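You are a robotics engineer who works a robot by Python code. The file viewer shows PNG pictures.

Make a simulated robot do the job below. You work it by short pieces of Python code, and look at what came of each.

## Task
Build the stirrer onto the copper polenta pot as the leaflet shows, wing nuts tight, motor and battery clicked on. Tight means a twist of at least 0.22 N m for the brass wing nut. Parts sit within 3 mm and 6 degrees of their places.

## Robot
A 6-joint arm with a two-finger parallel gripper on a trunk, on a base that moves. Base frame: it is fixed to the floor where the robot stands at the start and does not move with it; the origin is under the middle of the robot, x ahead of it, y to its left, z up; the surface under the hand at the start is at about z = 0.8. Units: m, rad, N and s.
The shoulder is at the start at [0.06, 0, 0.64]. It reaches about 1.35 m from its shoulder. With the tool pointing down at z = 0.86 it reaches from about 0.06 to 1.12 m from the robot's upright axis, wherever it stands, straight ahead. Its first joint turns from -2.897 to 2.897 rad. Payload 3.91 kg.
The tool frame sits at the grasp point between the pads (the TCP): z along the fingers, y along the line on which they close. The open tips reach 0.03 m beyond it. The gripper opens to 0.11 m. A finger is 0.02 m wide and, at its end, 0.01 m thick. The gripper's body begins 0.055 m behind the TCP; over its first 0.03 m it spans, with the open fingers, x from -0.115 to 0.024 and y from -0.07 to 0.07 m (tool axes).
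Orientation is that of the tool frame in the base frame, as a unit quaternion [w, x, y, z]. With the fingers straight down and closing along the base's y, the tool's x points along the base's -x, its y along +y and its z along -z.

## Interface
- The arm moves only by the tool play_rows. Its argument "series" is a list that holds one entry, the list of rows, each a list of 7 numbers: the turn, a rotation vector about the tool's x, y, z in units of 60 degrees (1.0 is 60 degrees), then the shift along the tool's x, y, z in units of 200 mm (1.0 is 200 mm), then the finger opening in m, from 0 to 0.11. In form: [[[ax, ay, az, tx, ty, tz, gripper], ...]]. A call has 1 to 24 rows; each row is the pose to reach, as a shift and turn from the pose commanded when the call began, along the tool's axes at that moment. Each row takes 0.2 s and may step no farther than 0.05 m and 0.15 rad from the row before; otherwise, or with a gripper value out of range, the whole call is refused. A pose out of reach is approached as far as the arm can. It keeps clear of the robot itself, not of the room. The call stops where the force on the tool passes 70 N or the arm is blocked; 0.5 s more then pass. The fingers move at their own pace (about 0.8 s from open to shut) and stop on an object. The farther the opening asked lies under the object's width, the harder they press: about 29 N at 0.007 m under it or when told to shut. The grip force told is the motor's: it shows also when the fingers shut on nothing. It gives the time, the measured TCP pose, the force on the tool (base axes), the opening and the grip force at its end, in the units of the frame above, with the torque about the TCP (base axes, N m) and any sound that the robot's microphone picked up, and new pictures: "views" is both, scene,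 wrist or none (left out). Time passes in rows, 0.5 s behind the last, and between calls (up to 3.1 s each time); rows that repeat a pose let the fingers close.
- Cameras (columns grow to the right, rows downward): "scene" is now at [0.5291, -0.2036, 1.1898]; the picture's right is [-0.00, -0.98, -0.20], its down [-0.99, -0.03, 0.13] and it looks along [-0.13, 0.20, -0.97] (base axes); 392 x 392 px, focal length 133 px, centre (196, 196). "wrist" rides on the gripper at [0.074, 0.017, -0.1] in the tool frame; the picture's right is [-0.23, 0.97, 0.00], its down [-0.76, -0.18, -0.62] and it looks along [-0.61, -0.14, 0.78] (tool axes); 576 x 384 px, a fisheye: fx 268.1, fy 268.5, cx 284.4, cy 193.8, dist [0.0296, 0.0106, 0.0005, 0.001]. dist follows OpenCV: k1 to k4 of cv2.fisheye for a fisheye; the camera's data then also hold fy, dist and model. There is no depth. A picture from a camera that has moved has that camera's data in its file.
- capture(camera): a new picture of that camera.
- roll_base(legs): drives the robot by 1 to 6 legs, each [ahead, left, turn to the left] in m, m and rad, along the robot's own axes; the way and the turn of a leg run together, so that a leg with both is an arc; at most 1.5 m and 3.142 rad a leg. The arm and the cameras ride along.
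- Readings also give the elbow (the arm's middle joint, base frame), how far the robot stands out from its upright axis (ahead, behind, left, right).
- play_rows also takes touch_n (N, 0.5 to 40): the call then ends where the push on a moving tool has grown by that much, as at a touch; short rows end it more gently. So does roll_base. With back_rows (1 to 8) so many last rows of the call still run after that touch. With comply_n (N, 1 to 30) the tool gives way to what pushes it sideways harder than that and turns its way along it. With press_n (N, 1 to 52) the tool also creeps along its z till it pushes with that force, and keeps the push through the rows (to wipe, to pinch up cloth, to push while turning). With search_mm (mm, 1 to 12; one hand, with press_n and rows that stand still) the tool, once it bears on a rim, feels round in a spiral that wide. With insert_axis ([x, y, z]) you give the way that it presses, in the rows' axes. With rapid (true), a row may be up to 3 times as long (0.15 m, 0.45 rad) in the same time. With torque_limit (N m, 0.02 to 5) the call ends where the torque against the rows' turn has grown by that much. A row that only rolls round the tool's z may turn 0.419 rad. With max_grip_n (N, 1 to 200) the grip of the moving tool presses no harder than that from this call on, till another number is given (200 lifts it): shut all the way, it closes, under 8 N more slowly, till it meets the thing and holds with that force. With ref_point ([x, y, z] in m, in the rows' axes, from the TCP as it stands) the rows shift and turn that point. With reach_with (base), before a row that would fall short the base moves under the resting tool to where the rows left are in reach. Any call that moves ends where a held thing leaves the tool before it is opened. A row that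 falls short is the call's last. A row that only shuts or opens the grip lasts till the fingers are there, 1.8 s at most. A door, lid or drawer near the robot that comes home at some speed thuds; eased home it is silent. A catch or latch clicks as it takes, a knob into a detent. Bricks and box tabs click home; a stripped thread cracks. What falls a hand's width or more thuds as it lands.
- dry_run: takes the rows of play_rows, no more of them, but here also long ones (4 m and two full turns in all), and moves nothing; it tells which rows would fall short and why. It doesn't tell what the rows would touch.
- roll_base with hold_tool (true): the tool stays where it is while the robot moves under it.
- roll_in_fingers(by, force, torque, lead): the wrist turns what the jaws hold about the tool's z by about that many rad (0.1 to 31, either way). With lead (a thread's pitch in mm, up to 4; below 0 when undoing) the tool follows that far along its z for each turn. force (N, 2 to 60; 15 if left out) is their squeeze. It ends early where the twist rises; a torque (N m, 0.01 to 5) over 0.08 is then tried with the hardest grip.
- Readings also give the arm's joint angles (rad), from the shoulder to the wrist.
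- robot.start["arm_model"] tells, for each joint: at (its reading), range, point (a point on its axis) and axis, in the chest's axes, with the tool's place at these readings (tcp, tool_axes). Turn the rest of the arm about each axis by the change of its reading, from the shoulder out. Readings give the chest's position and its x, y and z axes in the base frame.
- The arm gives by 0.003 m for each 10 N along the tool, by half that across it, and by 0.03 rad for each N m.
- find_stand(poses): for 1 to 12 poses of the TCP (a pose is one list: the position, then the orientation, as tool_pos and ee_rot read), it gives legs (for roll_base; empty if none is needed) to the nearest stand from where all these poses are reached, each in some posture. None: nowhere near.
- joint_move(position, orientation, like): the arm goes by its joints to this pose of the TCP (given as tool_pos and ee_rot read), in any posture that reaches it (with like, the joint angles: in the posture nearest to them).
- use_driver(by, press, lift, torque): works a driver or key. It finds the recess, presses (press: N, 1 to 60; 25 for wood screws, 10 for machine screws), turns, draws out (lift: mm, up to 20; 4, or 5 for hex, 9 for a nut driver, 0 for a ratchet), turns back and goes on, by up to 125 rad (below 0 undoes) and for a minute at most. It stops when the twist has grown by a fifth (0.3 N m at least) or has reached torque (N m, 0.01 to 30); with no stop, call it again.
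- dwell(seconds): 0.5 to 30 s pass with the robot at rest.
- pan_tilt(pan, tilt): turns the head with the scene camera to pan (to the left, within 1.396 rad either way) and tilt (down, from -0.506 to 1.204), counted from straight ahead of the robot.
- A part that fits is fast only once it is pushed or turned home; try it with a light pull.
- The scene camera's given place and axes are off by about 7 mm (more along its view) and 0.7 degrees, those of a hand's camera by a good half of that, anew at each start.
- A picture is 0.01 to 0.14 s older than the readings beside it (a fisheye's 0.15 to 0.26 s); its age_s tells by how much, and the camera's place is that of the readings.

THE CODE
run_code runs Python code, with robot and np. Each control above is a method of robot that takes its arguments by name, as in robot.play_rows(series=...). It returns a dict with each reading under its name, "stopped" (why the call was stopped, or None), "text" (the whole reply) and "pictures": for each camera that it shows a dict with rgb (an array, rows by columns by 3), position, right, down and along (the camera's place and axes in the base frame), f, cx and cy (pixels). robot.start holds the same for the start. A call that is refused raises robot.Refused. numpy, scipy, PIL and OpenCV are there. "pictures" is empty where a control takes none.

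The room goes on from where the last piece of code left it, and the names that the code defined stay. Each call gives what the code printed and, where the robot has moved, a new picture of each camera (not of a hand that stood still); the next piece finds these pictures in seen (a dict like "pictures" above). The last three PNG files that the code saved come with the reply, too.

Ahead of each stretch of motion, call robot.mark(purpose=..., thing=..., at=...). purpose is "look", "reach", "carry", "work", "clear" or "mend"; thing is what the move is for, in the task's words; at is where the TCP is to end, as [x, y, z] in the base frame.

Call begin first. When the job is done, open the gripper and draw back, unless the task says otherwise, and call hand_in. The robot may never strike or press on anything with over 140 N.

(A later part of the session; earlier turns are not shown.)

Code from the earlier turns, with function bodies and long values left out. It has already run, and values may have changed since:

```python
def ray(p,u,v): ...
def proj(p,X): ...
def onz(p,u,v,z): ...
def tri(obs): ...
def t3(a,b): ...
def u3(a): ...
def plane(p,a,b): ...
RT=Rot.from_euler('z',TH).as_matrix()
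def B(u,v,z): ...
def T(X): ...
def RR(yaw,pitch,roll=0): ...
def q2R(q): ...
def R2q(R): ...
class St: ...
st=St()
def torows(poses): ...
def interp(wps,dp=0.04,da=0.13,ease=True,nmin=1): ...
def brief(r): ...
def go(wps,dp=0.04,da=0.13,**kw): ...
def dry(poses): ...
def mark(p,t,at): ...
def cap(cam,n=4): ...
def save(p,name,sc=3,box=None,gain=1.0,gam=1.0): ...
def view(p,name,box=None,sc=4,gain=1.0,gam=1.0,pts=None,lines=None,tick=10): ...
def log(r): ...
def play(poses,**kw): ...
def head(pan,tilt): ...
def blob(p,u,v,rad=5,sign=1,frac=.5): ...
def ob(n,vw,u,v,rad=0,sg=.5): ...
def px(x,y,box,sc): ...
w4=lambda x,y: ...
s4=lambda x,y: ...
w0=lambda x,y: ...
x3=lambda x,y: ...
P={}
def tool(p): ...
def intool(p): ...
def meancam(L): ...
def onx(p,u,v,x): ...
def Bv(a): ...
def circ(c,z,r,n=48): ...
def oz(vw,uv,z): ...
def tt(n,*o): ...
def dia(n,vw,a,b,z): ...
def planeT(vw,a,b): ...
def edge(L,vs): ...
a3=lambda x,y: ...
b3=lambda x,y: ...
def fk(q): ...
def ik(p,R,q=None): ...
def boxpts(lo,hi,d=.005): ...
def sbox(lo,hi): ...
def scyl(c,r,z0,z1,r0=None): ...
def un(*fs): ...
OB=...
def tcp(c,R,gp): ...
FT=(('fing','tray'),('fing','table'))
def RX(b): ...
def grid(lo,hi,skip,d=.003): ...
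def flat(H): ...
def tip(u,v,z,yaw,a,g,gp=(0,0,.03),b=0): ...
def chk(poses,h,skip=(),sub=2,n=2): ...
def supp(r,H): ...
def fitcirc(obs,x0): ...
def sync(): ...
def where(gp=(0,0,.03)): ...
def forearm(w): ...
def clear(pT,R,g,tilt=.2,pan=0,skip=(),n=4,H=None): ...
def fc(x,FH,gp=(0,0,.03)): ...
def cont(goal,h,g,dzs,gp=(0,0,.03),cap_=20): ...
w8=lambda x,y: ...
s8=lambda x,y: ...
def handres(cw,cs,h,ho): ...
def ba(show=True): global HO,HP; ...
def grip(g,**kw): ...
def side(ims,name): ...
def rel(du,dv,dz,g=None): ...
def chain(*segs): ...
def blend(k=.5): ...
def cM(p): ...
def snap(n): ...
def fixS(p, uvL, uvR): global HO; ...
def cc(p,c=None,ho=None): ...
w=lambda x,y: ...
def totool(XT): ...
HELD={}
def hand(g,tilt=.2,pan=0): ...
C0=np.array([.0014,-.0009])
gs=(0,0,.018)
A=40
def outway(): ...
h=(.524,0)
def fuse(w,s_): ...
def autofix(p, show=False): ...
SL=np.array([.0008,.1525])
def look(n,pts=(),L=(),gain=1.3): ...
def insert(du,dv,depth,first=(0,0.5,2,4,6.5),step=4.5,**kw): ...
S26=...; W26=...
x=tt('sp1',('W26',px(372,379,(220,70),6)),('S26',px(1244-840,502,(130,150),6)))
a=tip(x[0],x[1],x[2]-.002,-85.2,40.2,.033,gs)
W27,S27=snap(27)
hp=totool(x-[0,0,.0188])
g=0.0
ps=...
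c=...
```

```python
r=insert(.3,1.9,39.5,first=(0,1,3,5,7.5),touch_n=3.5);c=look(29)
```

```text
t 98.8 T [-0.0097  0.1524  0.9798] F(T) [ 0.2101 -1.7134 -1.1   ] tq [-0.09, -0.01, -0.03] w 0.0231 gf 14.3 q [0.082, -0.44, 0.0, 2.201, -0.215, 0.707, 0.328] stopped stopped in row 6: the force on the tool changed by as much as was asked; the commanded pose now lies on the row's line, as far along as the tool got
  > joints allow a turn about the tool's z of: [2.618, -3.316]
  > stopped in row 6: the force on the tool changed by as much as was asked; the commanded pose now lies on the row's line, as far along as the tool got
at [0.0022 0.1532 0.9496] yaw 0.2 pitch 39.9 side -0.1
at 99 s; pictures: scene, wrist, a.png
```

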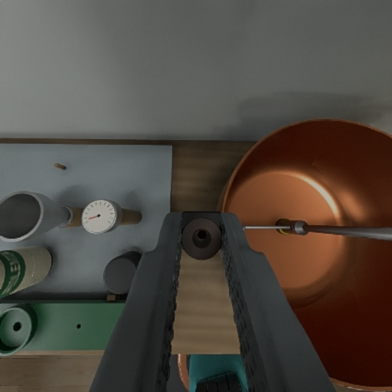

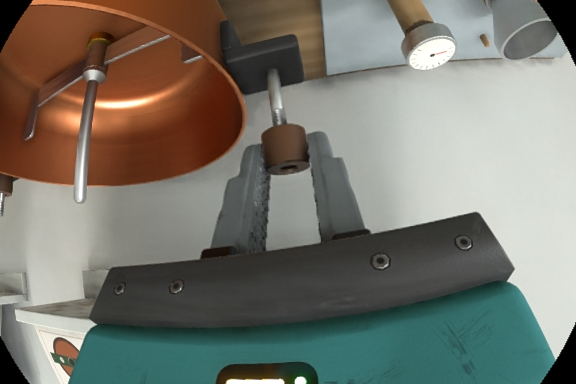

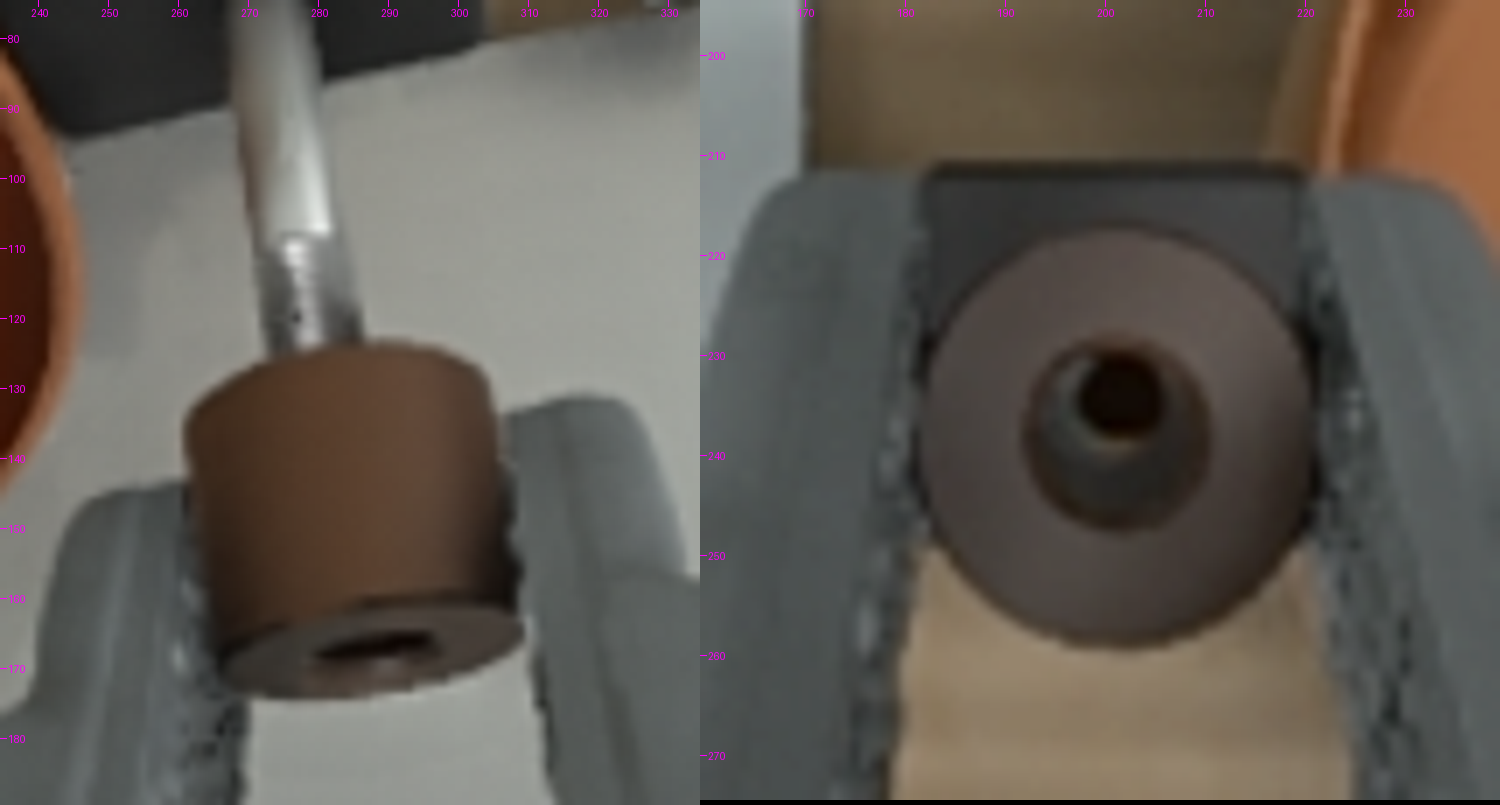

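```python
r=insert(.8,-1.0,35.5,first=(-.7,-.5,1,3,6),touch_n=4);c=look(30)
```

```text
t 101.6 T [-0.0086  0.1532  0.9445] F(T) [-0.0664 -0.1249  0.    ] tq [-0.02, -0.01, 0.0] w 0.0231 gf 14.1 q [0.082, -0.431, 0.0, 2.26, -0.232, 0.639, 0.353] stopped None
  > joints allow a turn about the tool's z of: [2.618, -3.316]
at [0.0026 0.1537 0.9141] yaw 0.2 pitch 39.9 side -0.1
at 102 s; pictures: scene, wrist, a.png
```

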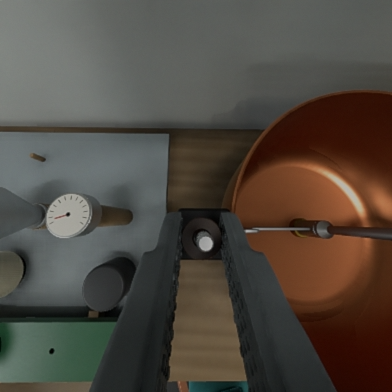

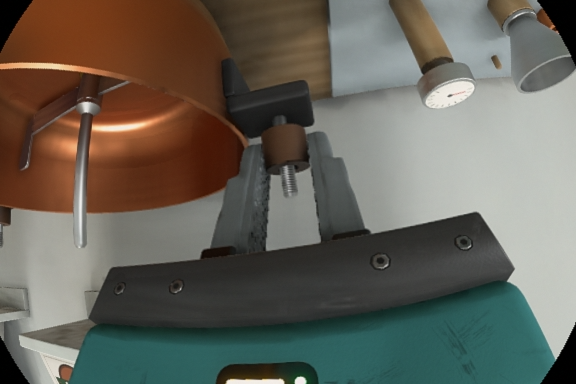

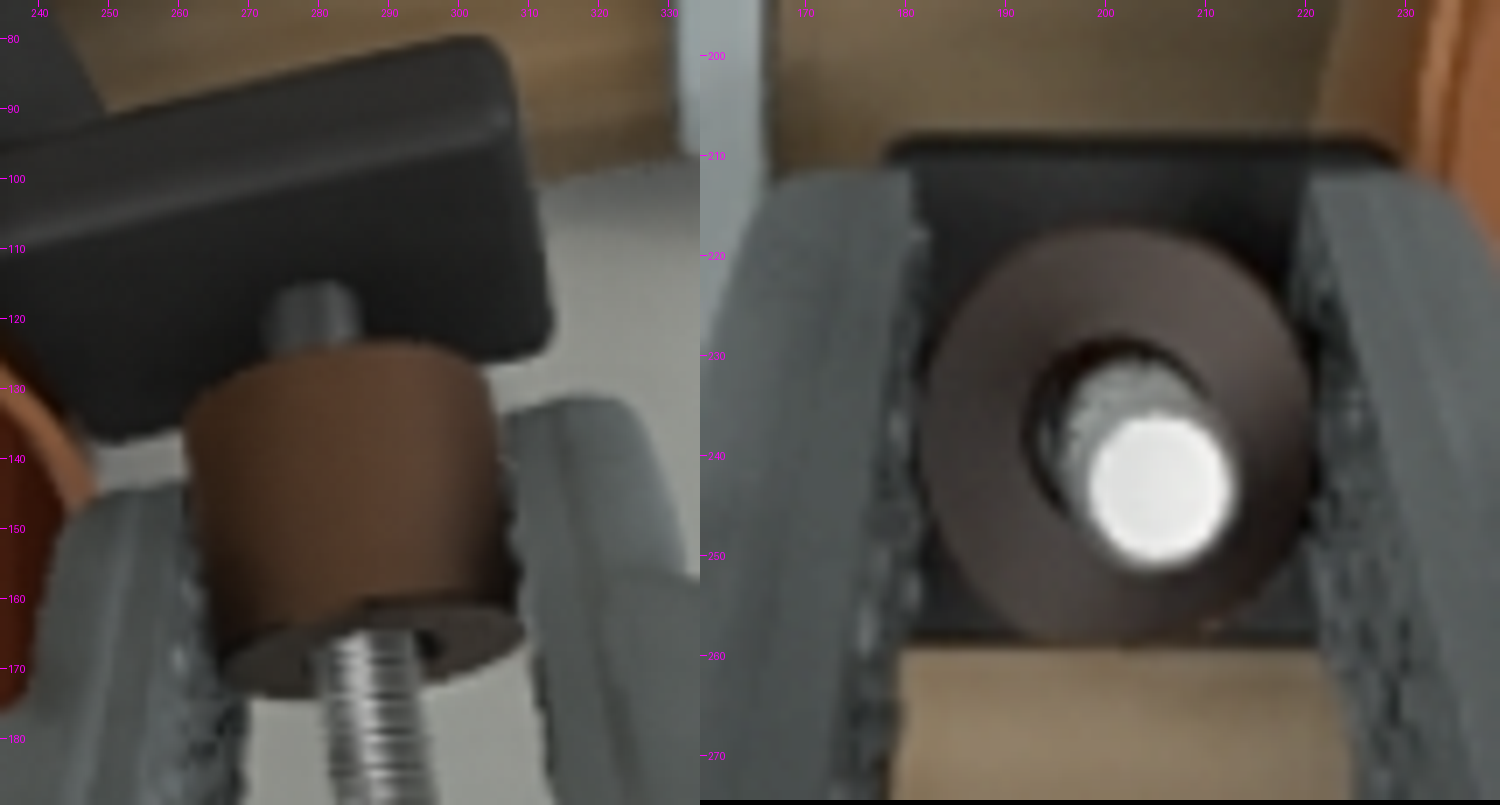

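```python
BC=np.array([-.1330,.4016])
L=[Bv([[BC[0]+.028,v,z] for v in np.linspace(.3,.573,30)]) for z in(.824,.832)]+[circ(BC,z,.026) for z in(.832,.84)]+[circ(P['motortop'],z,r_) for z,r_ in((.811,.022),(.819,.0293),(.88,.0293))]
view(cc(W26),'a.png',(0,90,240,260),7,lines=L,gam=.8)
HELD.clear();gb=(0,0,.020)
for b in(9,10,11,12,13):
    p,R,_=tip(*BC,.828,-90,0,.063,gb,b);print(b,(RT.T@R)[:,2],clear(T(p),R,.063,*h,skip=('bridge',),n=3))
    print('    ',[clear(T(tip(*C0,z,-90,0,.063,gb,b)[0]),R,.056,*h,n=1)[0] for z in(.967,.953,.93)])
```

```text
9 [-0.1564 -0.     -0.9877] [(-8.4, 'fing', 'motor'), (-0.4, 'fing', 'tray'), (3.3, 'body', 'motor')]
     [(-14.0, 'wj', 'leaflet'), (-17.3, 'wj', 'leaflet'), (-23.6, 'wrist', 'shelf')]
10 [-0.1736 -0.     -0.9848] [(-9.2, 'fing', 'motor'), (-1.1, 'fing', 'tray'), (2.1, 'body', 'motor')]
     [(-18.0, 'wj', 'leaflet'), (-21.4, 'wj', 'leaflet'), (-26.9, 'wj', 'leaflet')]
11 [-0.1908 -0.     -0.9816] [(-9.9, 'fing', 'motor'), (-1.7, 'fing', 'tray'), (0.9, 'body', 'motor')]
     [(-22.0, 'wj', 'leaflet'), (-25.4, 'wj', 'leaflet'), (-30.9, 'wj', 'leaflet')]
12 [-0.2079 -0.     -0.9781] [(-10.7, 'fing', 'motor'), (-2.4, 'fing', 'tray'), (-0.3, 'body', 'motor')]
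     [(-26.1, 'wj', 'leaflet'), (-29.4, 'wj', 'leaflet'), (-35.0, 'wj', 'leaflet')]
13 [-0.225  -0.     -0.9744] [(-11.4, 'fing', 'motor'), (-3.1, 'fing', 'tray'), (-1.5, 'body', 'motor')]
     [(-30.1, 'wj', 'leaflet'), (-33.5, 'wj', 'leaflet'), (-39.0, 'wj', 'leaflet')]
at 102 s; pictures: a.png
```

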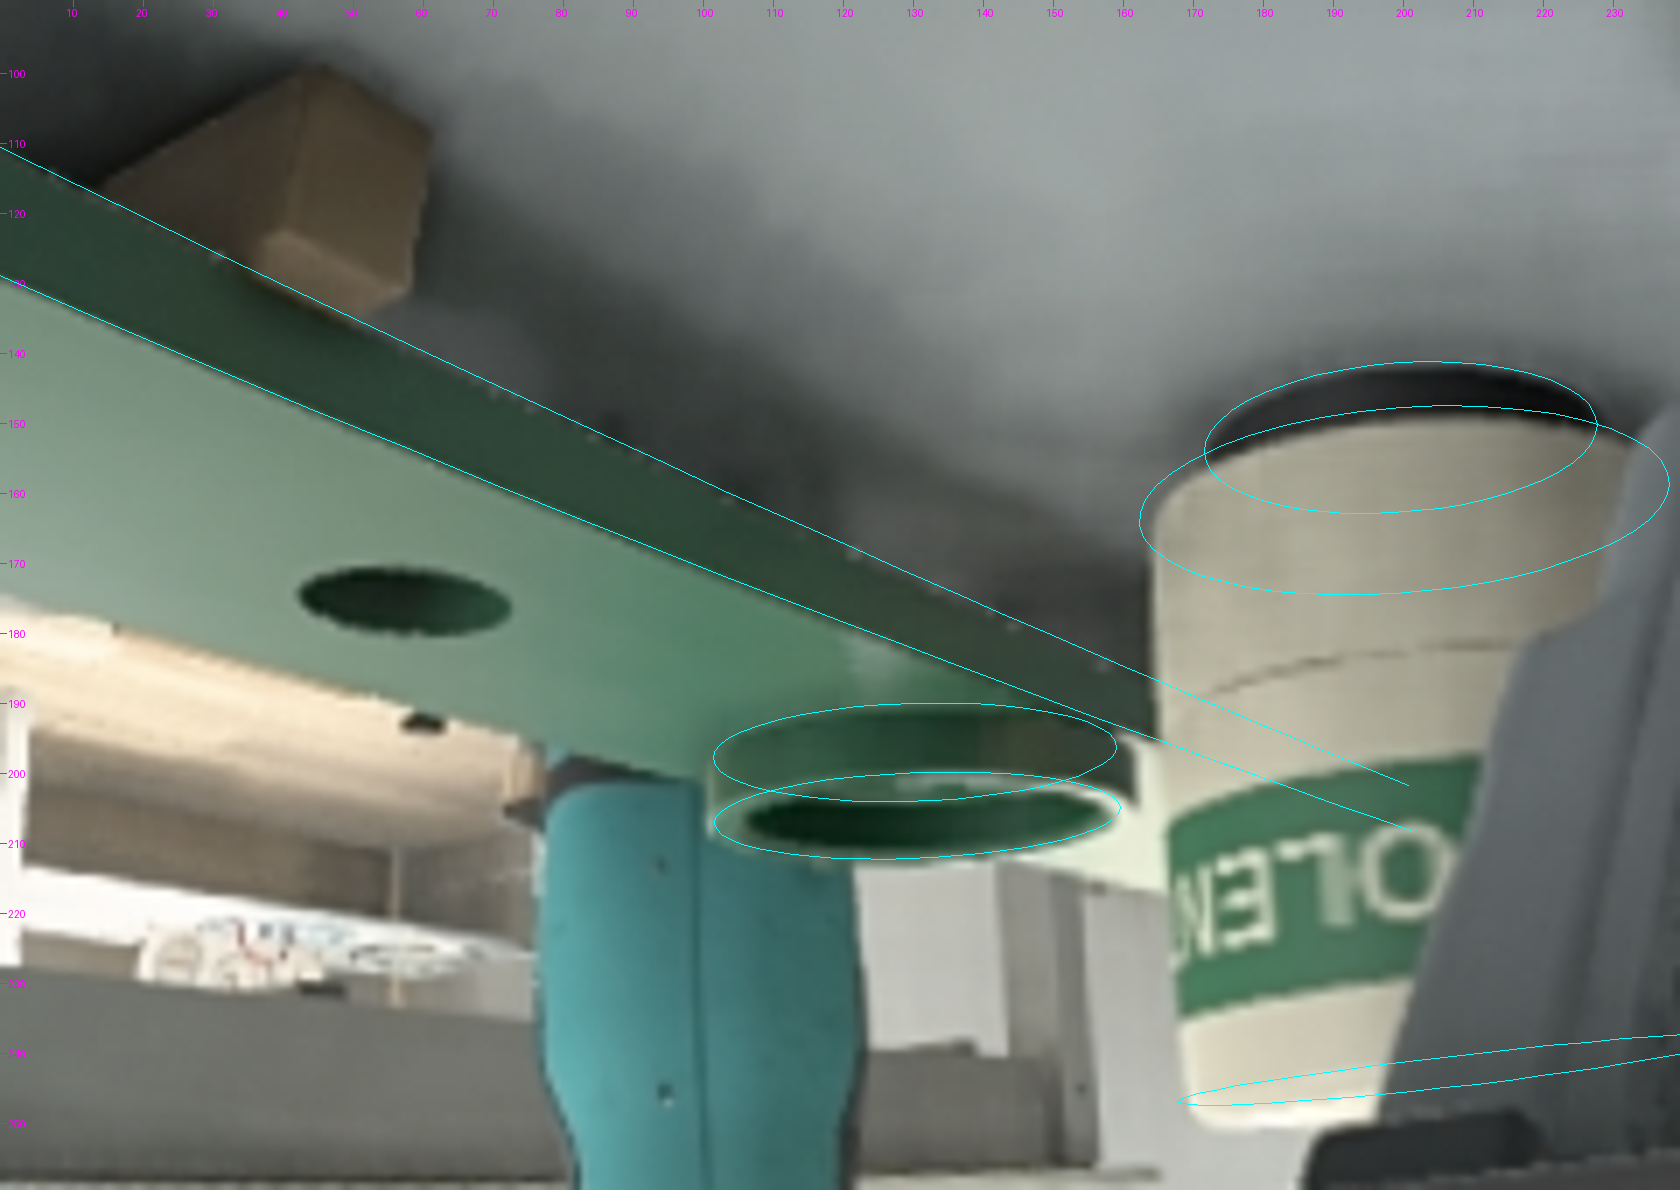

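```python
for b in(-10,-11,-12,-14):
    p,R,_=tip(*BC,.828,-90,0,.063,gb,b);print(b,(RT.T@R)[:,2],clear(T(p),R,.066,*h,skip=('bridge',),n=3))
    print('    ',[clear(T(tip(*C0,z,-90,0,.063,gb,b)[0]),R,.056,*h,n=1)[0] for z in(.967,.953,.93)])
SL=np.array([.0018,.1527]);blend(.7);g=.031;bb=-11
ps=[rel(0,0,0,g)];st.g=g
ps+=chain(([tip(-.035,.155,.965,0,A,g,gs),tip(-.1,.25,.96,-35,22,.055,gs,-4),tip(-.135,.39,.905,-85,2,.066,gb,bb)],{}),([tip(BC[0]-.003,BC[1],.852,-90,0,.066,gb,bb)],dict(dp=.025)))
c=chk(ps,h,skip=(('fing','studL'),('fing','pot'),('fing','earL'),('fing','bridge')))
if c>4:
    mark('clear','spacer',ps[2][0]);play(ps[:1],quiet=True);W31,S31=snap(31);view(cc(W31),'b.png',(225,65,345,200),4)
    mark('reach','bridge',tip(*BC,.828,-90,0,.066,gb,bb)[0]);play(ps[1:])
    W32,S32=snap(32);where(gb);L=[Bv([[BC[0]+d,v,.832] for v in np.linspace(.23,.573,30)]) for d in(-.028,.028)]+[circ(BC,.841,.0267)]
    side([view(cc(W32),'a.png',(190,0,390,250),3.5,lines=L),view(cc(S32),'a.png',(80,60,320,392),2.7,lines=L,gain=1.5)],'a.png')
```

```text
-10 [ 0.1736  0.     -0.9848] [(-0.7, 'fing', 'tray'), (1.6, 'fing', 'motor'), (4.7, 'fing', 'table')]
     [(0.3, 'body', 'shelf'), (3.0, 'body', 'shelf'), (8.7, 'body', 'shelf')]
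-11 [ 0.1908  0.     -0.9816] [(-1.4, 'fing', 'tray'), (1.5, 'fing', 'motor'), (4.0, 'fing', 'table')]
     [(1.7, 'body', 'shelf'), (4.3, 'body', 'shelf'), (10.7, 'body', 'shelf')]
-12 [ 0.2079  0.     -0.9781] [(-2.0, 'fing', 'tray'), (1.5, 'fing', 'motor'), (3.3, 'fing', 'table')]
     [(3.3, 'body', 'shelf'), (5.9, 'body', 'shelf'), (12.9, 'body', 'shelf')]
-14 [ 0.2419  0.     -0.9703] [(-2.9, 'fing', 'tray'), (1.5, 'fing', 'motor'), (1.9, 'fing', 'table')]
     [(5.7, 'body', 'shelf'), (9.1, 'body', 'shelf'), (15.2, 'fing', 'paddle')]
20 rows; clearance [(4.5, 'fing', 'motor', 19), (19.3, 'head', 'shelf', 0), (36.1, 'head', 'leaflet', 0), (54.9, 'body', 'motor', 19), (73.4, 'fing', 'funnel', 13)]
t 107.0 T [-0.1394  0.4018  0.8733] F(T) [-0.1328 -0.2497 -0.1   ] tq [0.02, 0.02, -0.03] w 0.0666 gf 0.1 q [-0.541, -0.243, 0.0, 2.178, -0.164, 1.079, 2.478] stopped None
  > joints allow a turn about the tool's z of: [0.524, -5.411]
at [-0.1364  0.4023  0.8531] yaw -90.0 pitch -0.0 side 11.2
at 107 s; pictures: scene, wrist, b.png, a.png
```

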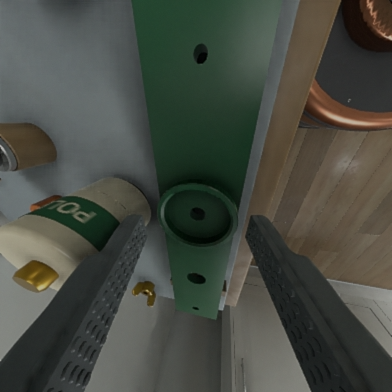

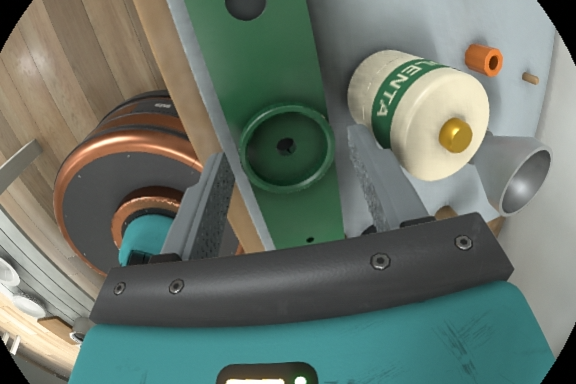

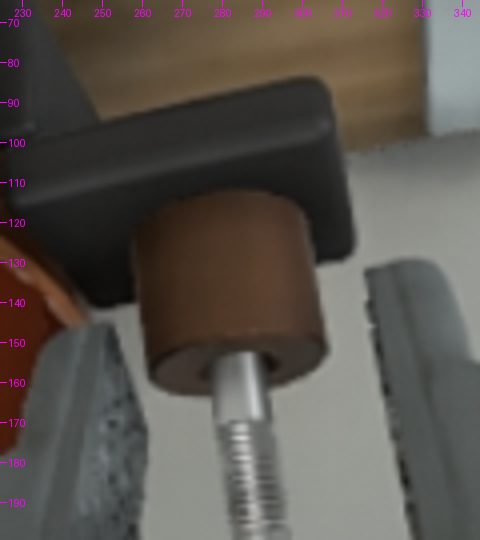

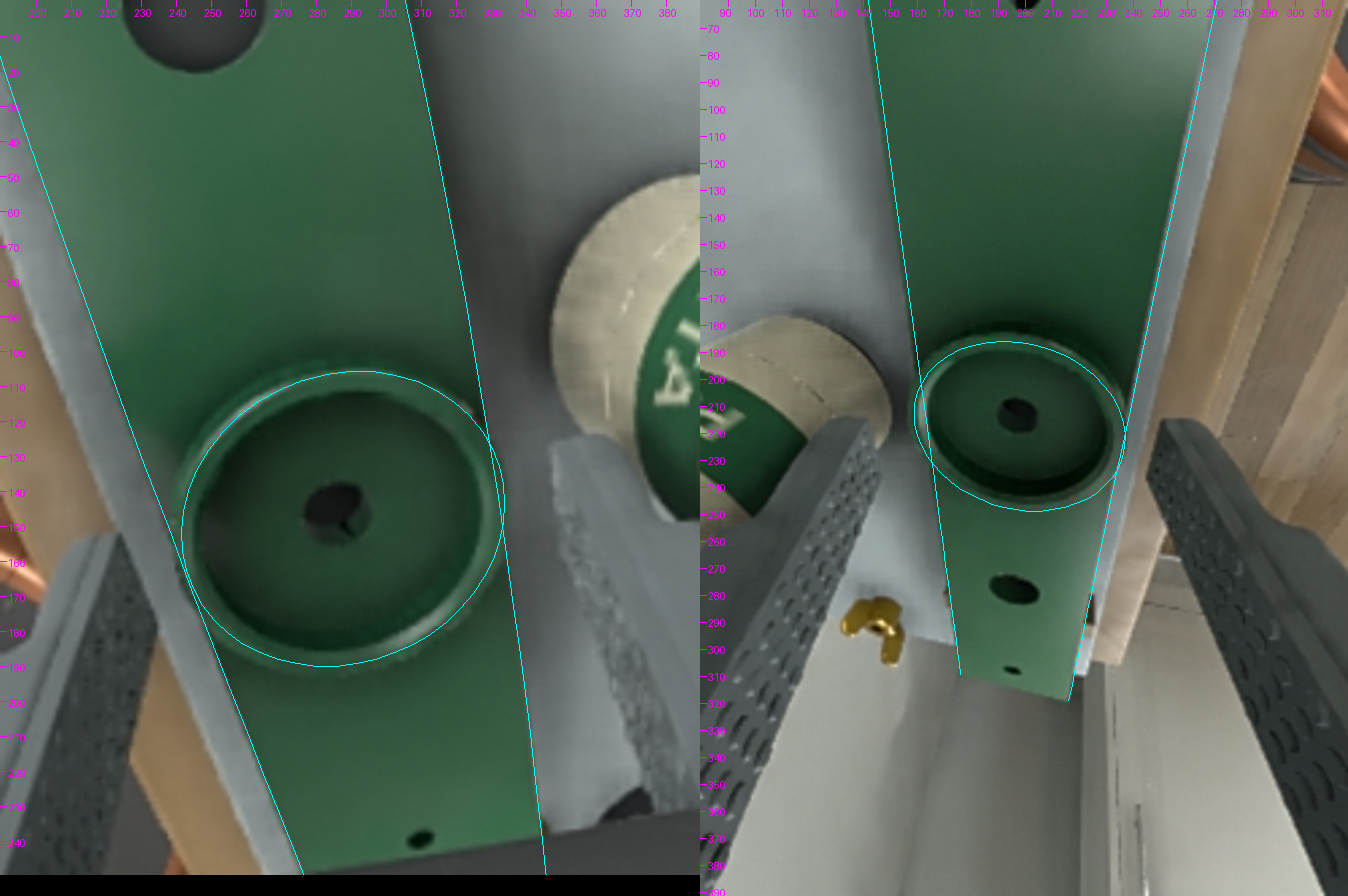

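```python
sync()
a=tip(-.1335,.4016,.8292,-90,0,.062,gb,-11.1)
ps=interp([tip(-.135,.4016,.84,-90,0,.062,gb,-11.1),a],dp=.005)
play(ps,touch_n=3);where(gb)
play([rel(0,0,0,0.0)]*2,max_grip_n=200);W33,S33=snap(33);where(gb)
mark('carry','bridge',tip(*C0,.93,-90,0,0,gb,bb)[0])
go([rel(0,0,20)],dp=.01);W34,S34=snap(34);where(gb)
side([view(cc(W33),'a.png',(190,0,390,250),3.5),view(cc(W34),'a.png',(190,0,390,250),3.5)],'a.png')
side([view(cc(S33),'b.png',(80,0,320,392),3,gain=1.5),view(cc(S34),'b.png',(80,0,320,392),3,gain=1.5)],'b.png')
```

```text
t 108.5 T [-0.1368  0.4025  0.8489] F(T) [-0.1833  0.2577  0.2   ] tq [-0.01, 0.01, 0.0] w 0.0633 gf 0.1 q [-0.534, -0.227, 0.0, 2.208, -0.168, 1.033, 2.48] stopped None
  > joints allow a turn about the tool's z of: [0.524, -5.411]
at [-0.1329  0.4025  0.8293] yaw -90.0 pitch -0.0 side 11.2
t 109.6 T [-0.1368  0.4025  0.8487] F(T) [0.4806 1.5063 0.6   ] tq [0.0, -0.04, 0.03] w 0.0568 gf 28.9 q [-0.532, -0.227, 0.0, 2.21, -0.164, 1.03, 2.477] stopped None
  > mean force: [0.22, 0.36, 0.55]
  > joints allow a turn about the tool's z of: [0.524, -5.411]
at [-0.1331  0.4023  0.8296] yaw -90.0 pitch -0.2 side 11.2
t 110.9 T [-0.1361  0.4027  0.8688] F(T) [ 0.4118  0.0213 -4.4   ] tq [0.03, 0.0, -0.02] w 0.0568 gf 29.2 q [-0.532, -0.236, 0.0, 2.18, -0.161, 1.068, 2.468] stopped None
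  > joints allow a turn about the tool's z of: [0.524, -5.411]
at [-0.1326  0.403   0.8492] yaw -90.0 pitch -0.2 side 11.1
at 111 s; pictures: scene, wrist, a.png, b.png
```

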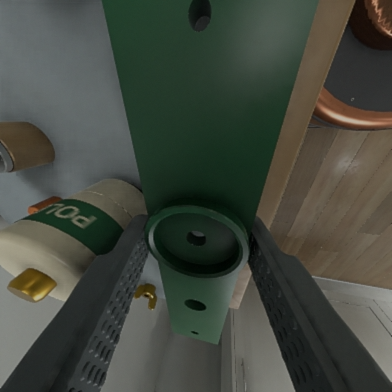

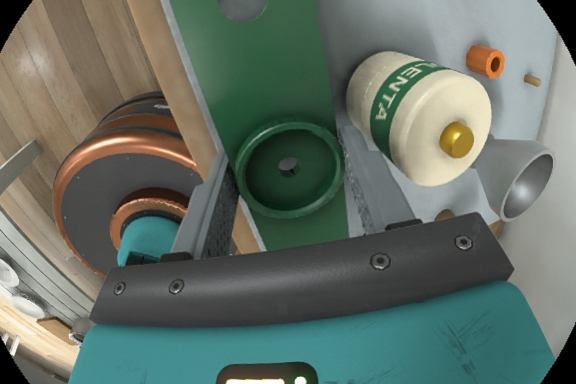

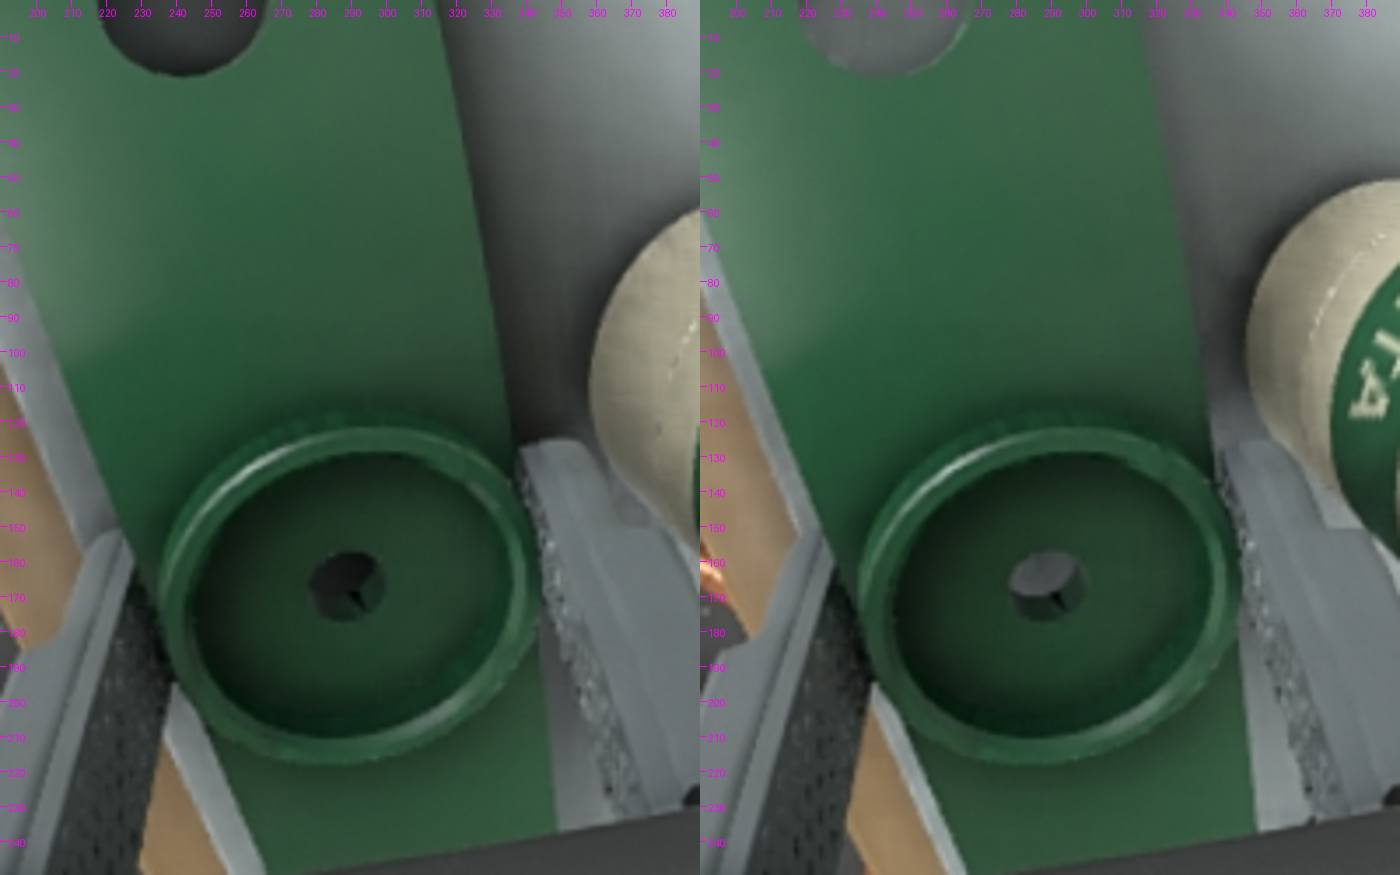

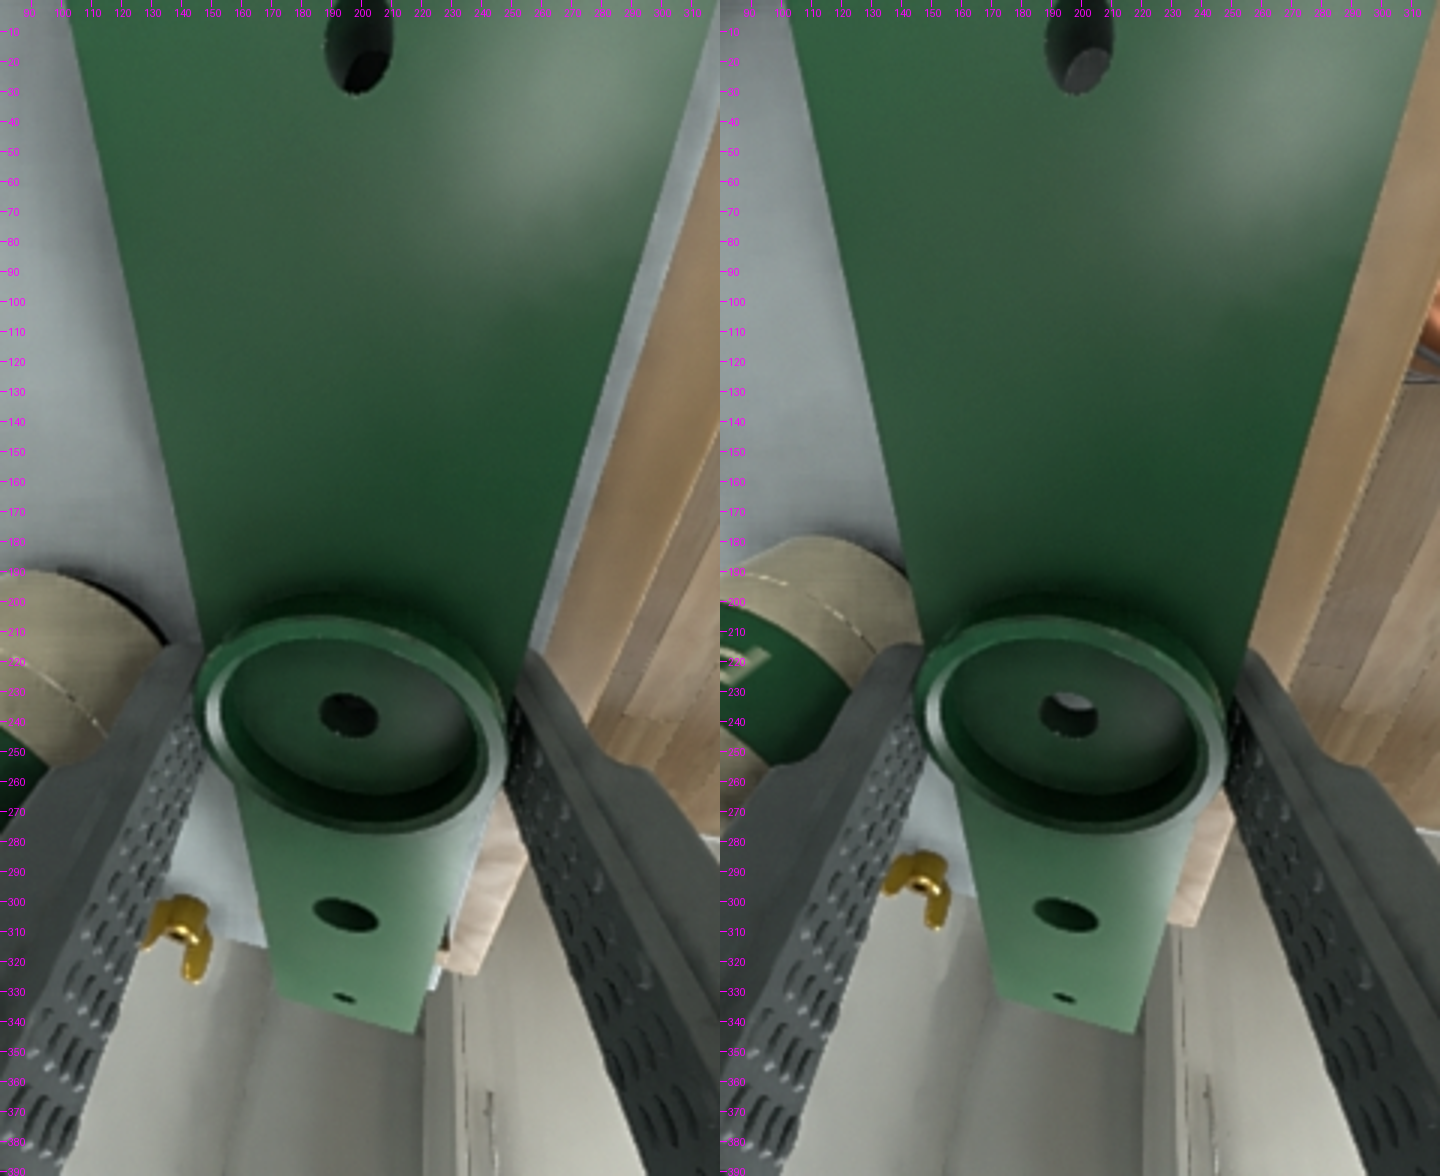

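```python
tp,tR=tool(W33)
print(fixS(S33,(146,214.3),(251,214.5)))
hc=tt('centre hole',('W33',px(347,586,(190,0),3.5)),('S33',px(349,716,(80,0),3)))
print('bF',oz('W33',(241.5,-3),.832),oz('S33',px(346,915,(80,0),3),.832),'bL',oz('S33',px(344,998,(80,0),3),.832),'bT',oz('S33',px(359,42,(80,0),3),.832))
for a,b in [((0,430),(264,870)),((440,0),(560,830))]: print(oz('W33',px(*a,(190,0),3.5),.832),oz('W33',px(*b,(190,0),3.5),.832))
ims=[]
for k in('W22','W24','W28','W30'):
    u,v=proj(cc(k),Bv([*C0,.958]));ims.append(view(cc(k),'a.png',(u-18,v-25,u+18,v+15),11,lines=[circ(C0,.960,.003),circ(C0,.953,.005)]))
side(ims,'a.png')
L=[Bv([[BC[0]+d,v,.832] for v in np.linspace(.29,.573,40)]) for d in(-.028,.028)]+[circ(BC,.832,.0057),circ([-.1328,.486],.832,.0097),circ([-.1326,.5548],.832,.0042),circ([-.133,.3178],.832,.003)]
side([view(cc(W33),'b.png',(160,0,390,260),3.5,lines=L),view(cc(S33),'b.png',(80,0,320,392),3,gain=1.5,lines=L)],'b.png')
```

```text
[0.0067 0.0037]
centre hole [-0.1324  0.4008  0.8319] [[1.4, -0.3], [1.3, 0.1]]
bF [-0.1332  0.4847  0.832 ] [-0.1316  0.4833  0.832 ] bL [-0.1312  0.5511  0.832 ] bT [-0.1317  0.3165  0.832 ]
[-0.1712  0.4402  0.832 ] [-0.1615  0.347   0.832 ]
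[-0.1042  0.4769  0.832 ] [-0.1045  0.3318  0.832 ]
at 111 s; pictures: a.png, b.png
```

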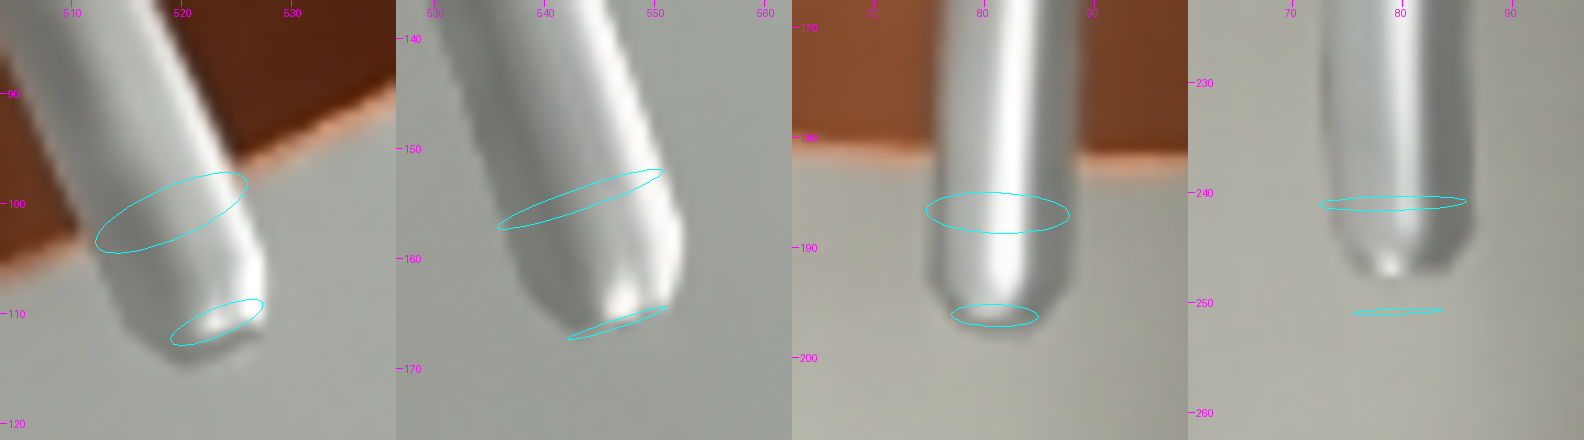

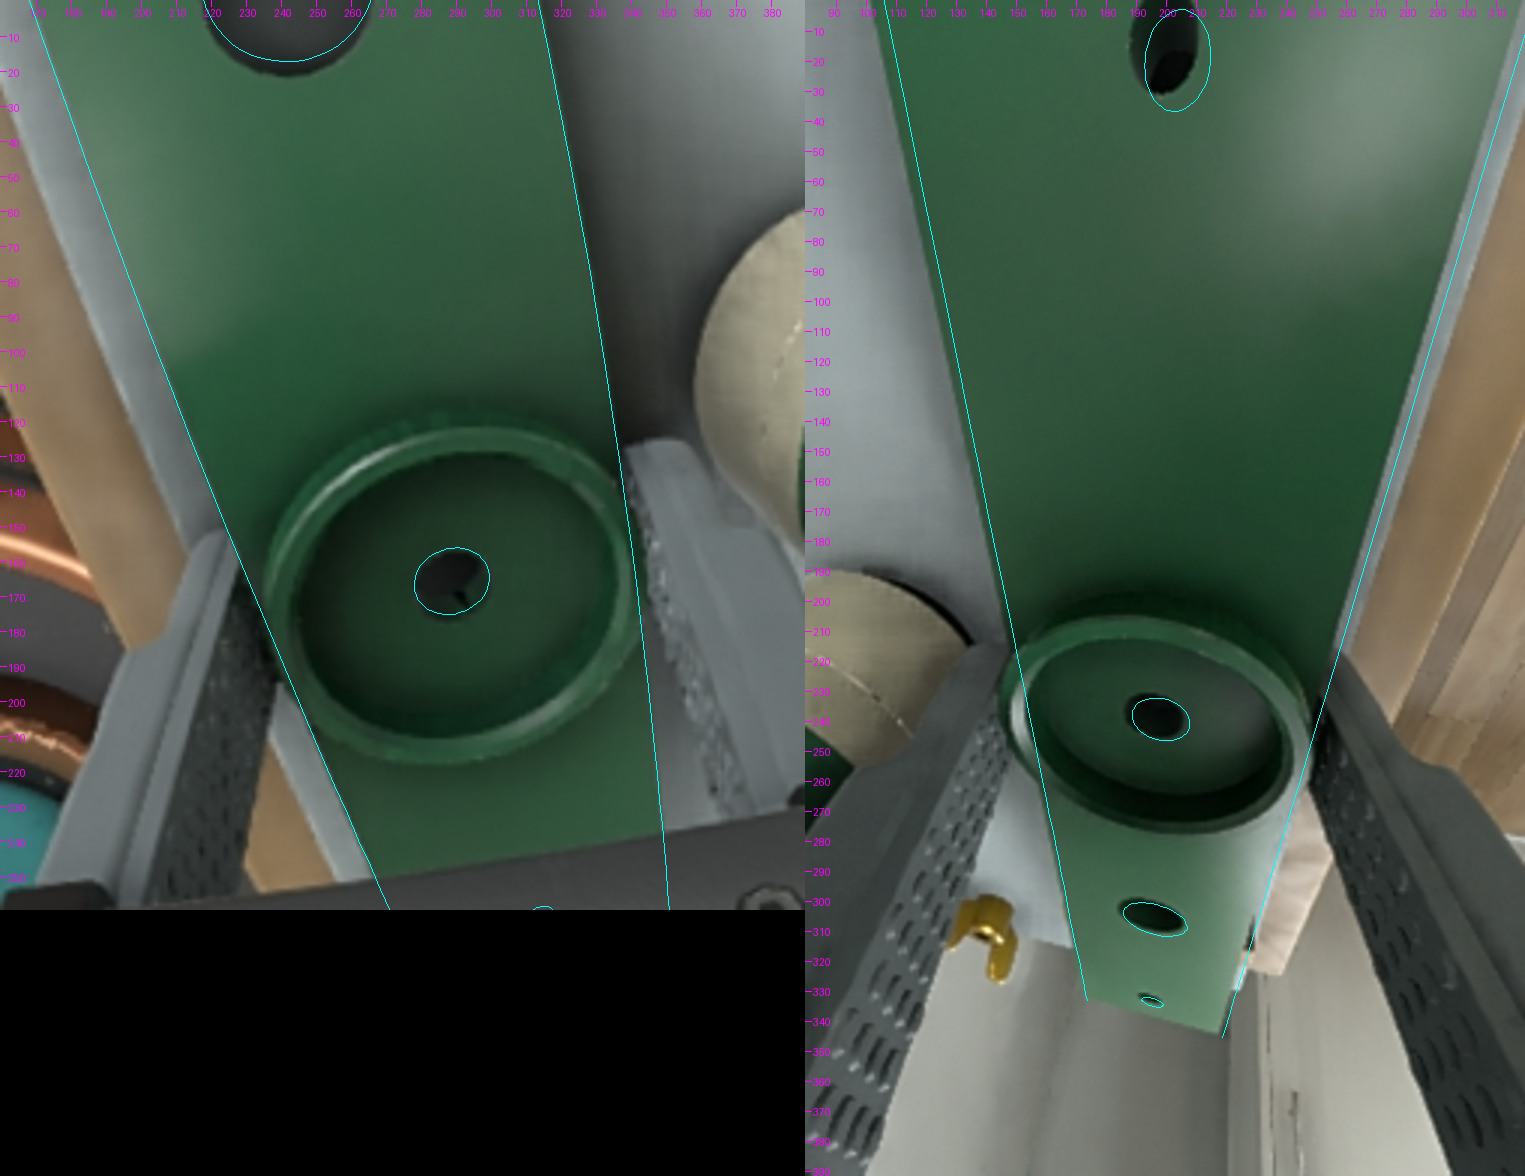

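```python
OB.pop('bridge');OB['cradle']=un(sbox([-.17,.275,.81],[-.096,.292,.824]),sbox([-.17,.511,.81],[-.096,.528,.824]))
tl_=lambda X:(Bv(X)-tp)@tR
hp=tl_([-.133,.4008,.824]);hL=tl_([-.1329,.5538,.824]);hR=tl_([-.1331,.2478,.824]);RB=tR.copy()
HELD.update(w=.0568,pts=tl_(boxpts([-.161,.229,.824],[-.105,.573,.832],.006)))
def bp(u,v,z,db=0,g=0.0):
    R=RB@RX(db);return (Bv(tcp([u,v,z],R,hp)),R,g)
blend(.7);CB=np.array([.0015,-.0005])
ps=chain(([bp(-.135,.395,.90),bp(-.13,.36,.94),bp(-.09,.1,.96,-1),bp(-.055,.01,.964,-2.3)],dict(dp=.032)),([bp(-.02,0,.964,-2.3)],dict(dp=.02)))
ps2=chain(([ps[-1]],{}),([bp(*CB,.963,-2.3)],dict(dp=.005)))[-6:]
c=chk(ps+ps2,h,skip=(('held','paddle'),('fing','paddle')));chk(ps+ps2,h)
print([(round(clear(T(p),R,g_,*h,skip=FT,n=1)[0][0])) for p,R,g_ in ps+ps2])
```

```text
25 rows; clearance [(4.8, 'body', 'shelf', 24), (6.3, 'fing', 'motor', 0), (11.9, 'held', 'studL', 24), (12.6, 'held', 'studR', 22), (17.7, 'held', 'motor', 0)]
25 rows; clearance [(1.8, 'held', 'paddle', 24), (4.8, 'body', 'shelf', 24), (5.4, 'fing', 'paddle', 17), (6.3, 'fing', 'motor', 0), (12.6, 'held', 'studL', 22)]
[7, 16, 40, 61, 61, 41, 34, 37, 39, 41, 43, 45, 37, 36, 23, 14, 8, 4, 4, 4, 3, 3, 2, 2, 2]
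at 111 s; pictures: none, as the robot has not moved
```

```python
play(ps);W35,S35=snap(35);where(hp);blend(.8)
play(interp([bp(*CB,.963,-2.3)],dp=.005),touch_n=3)
def lookb(n):
    w,s_=snap(n);s_['ho']=S33['ho'];c=where(hp);where(hL);where(hR)
    side([view(cc(w),'a.png',(258,135,318,195),10,gam=.6,lines=[circ(C0,.9595,.003)]),view(cc(s_),'a.png',(170,215,222,265),12,gam=.55),view(cc(s_),'a.png',(165,315,225,365),10,gam=.8)],'a.png')
lookb(36)
```

```text
t 115.1 T [-0.0245  0.0001  0.9877] F(T) [ 0.4861  0.4623 -3.4   ] tq [0.03, -0.02, 0.01] w 0.0568 gf 29.2 q [0.506, -0.321, 0.0, 2.03, 0.059, 1.208, 1.347] stopped None
  > joints allow a turn about the tool's z of: [1.571, -4.363]
at [-0.02   -0.0016  0.9624] yaw -90.0 pitch -0.4 side 13.2
t 116.6 T [-0.0033  0.0005  0.987 ] F(T) [-0.6268 -1.0282 -3.3   ] tq [0.0, 0.03, 0.01] w 0.0568 gf 28.8 q [0.489, -0.29, 0.0, 2.005, 0.049, 1.19, 1.367] stopped None
  > joints allow a turn about the tool's z of: [1.571, -4.363]
at [ 0.0016 -0.0006  0.9629] yaw -90.1 pitch 0.1 side 13.7
at [0.0019 0.1524 0.9621] yaw -90.1 pitch 0.1 side 13.7
at [ 0.0012 -0.1536  0.9637] yaw -90.1 pitch 0.1 side 13.7
at 117 s; pictures: scene, wrist, a.png
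```

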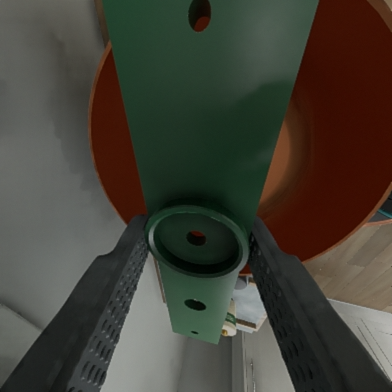

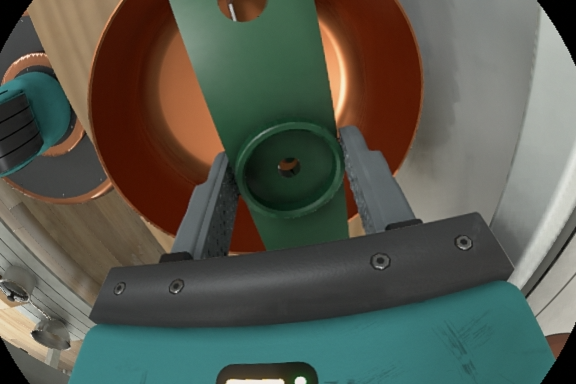

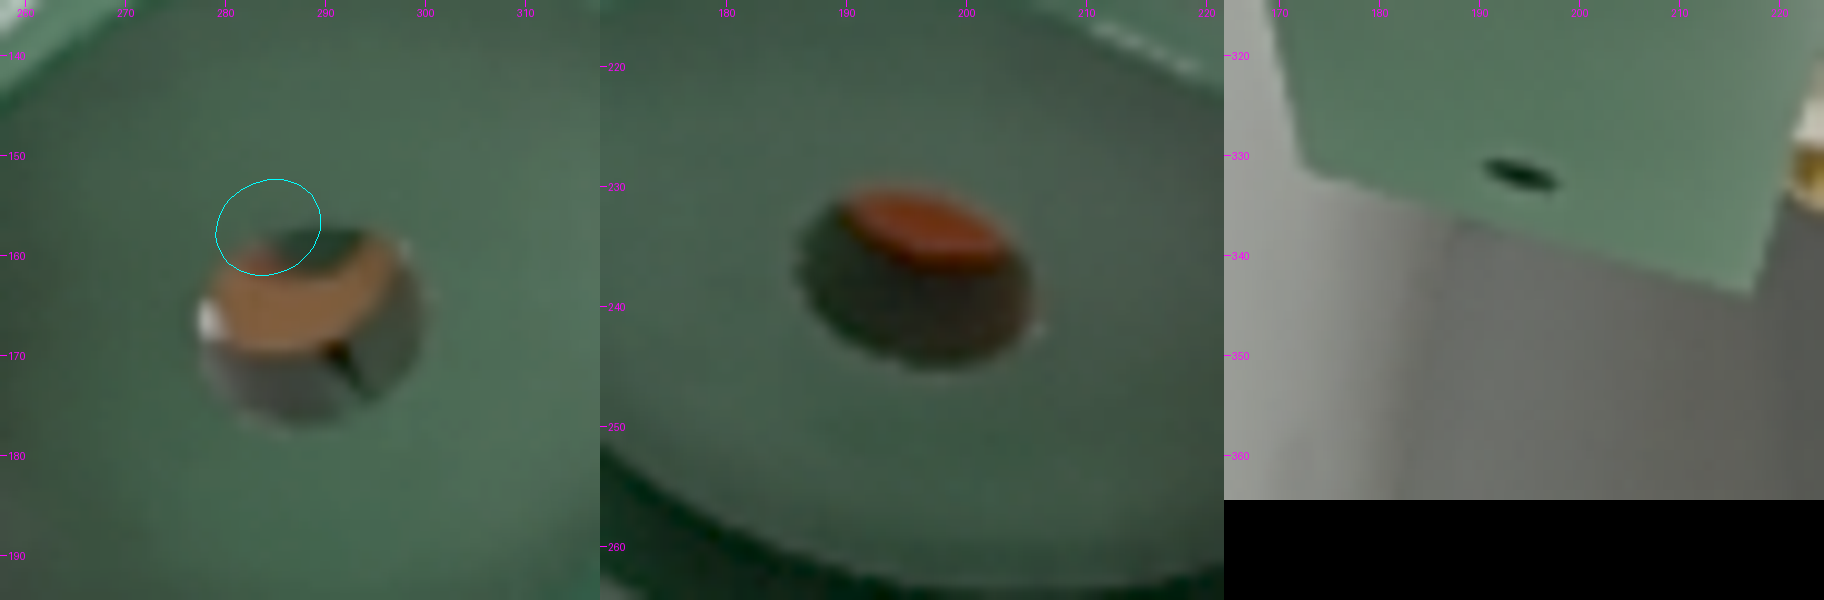

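```python
L=[circ(CB,.9125,.1275,200),circ(CB,.9125,.1245,200)]
side([view(cc('W36'),'a.png',(80,60,120,130),8,lines=L),view(cc('W36'),'a.png',(400,50,440,120),8,lines=L),view(cc('W8'),'a.png',(145,80,185,150),8,lines=L),view(cc('W8'),'a.png',(520,40,560,110),8,lines=L),view(cc('S36'),'a.png',(70,90,110,160),8,lines=L,gain=2)],'a.png')
L=[circ(C0,.9595,.0032),circ(C0,.9572,.005),circ(C0,.95,.005)]
side([view(cc('W36'),'b.png',(268,140,308,182),18,gam=.6,lines=L),view(cc('W36'),'b.png',(268,140,308,182),18,gam=.6)],'b.png')
```

```text
at 117 s; pictures: a.png, b.png
```

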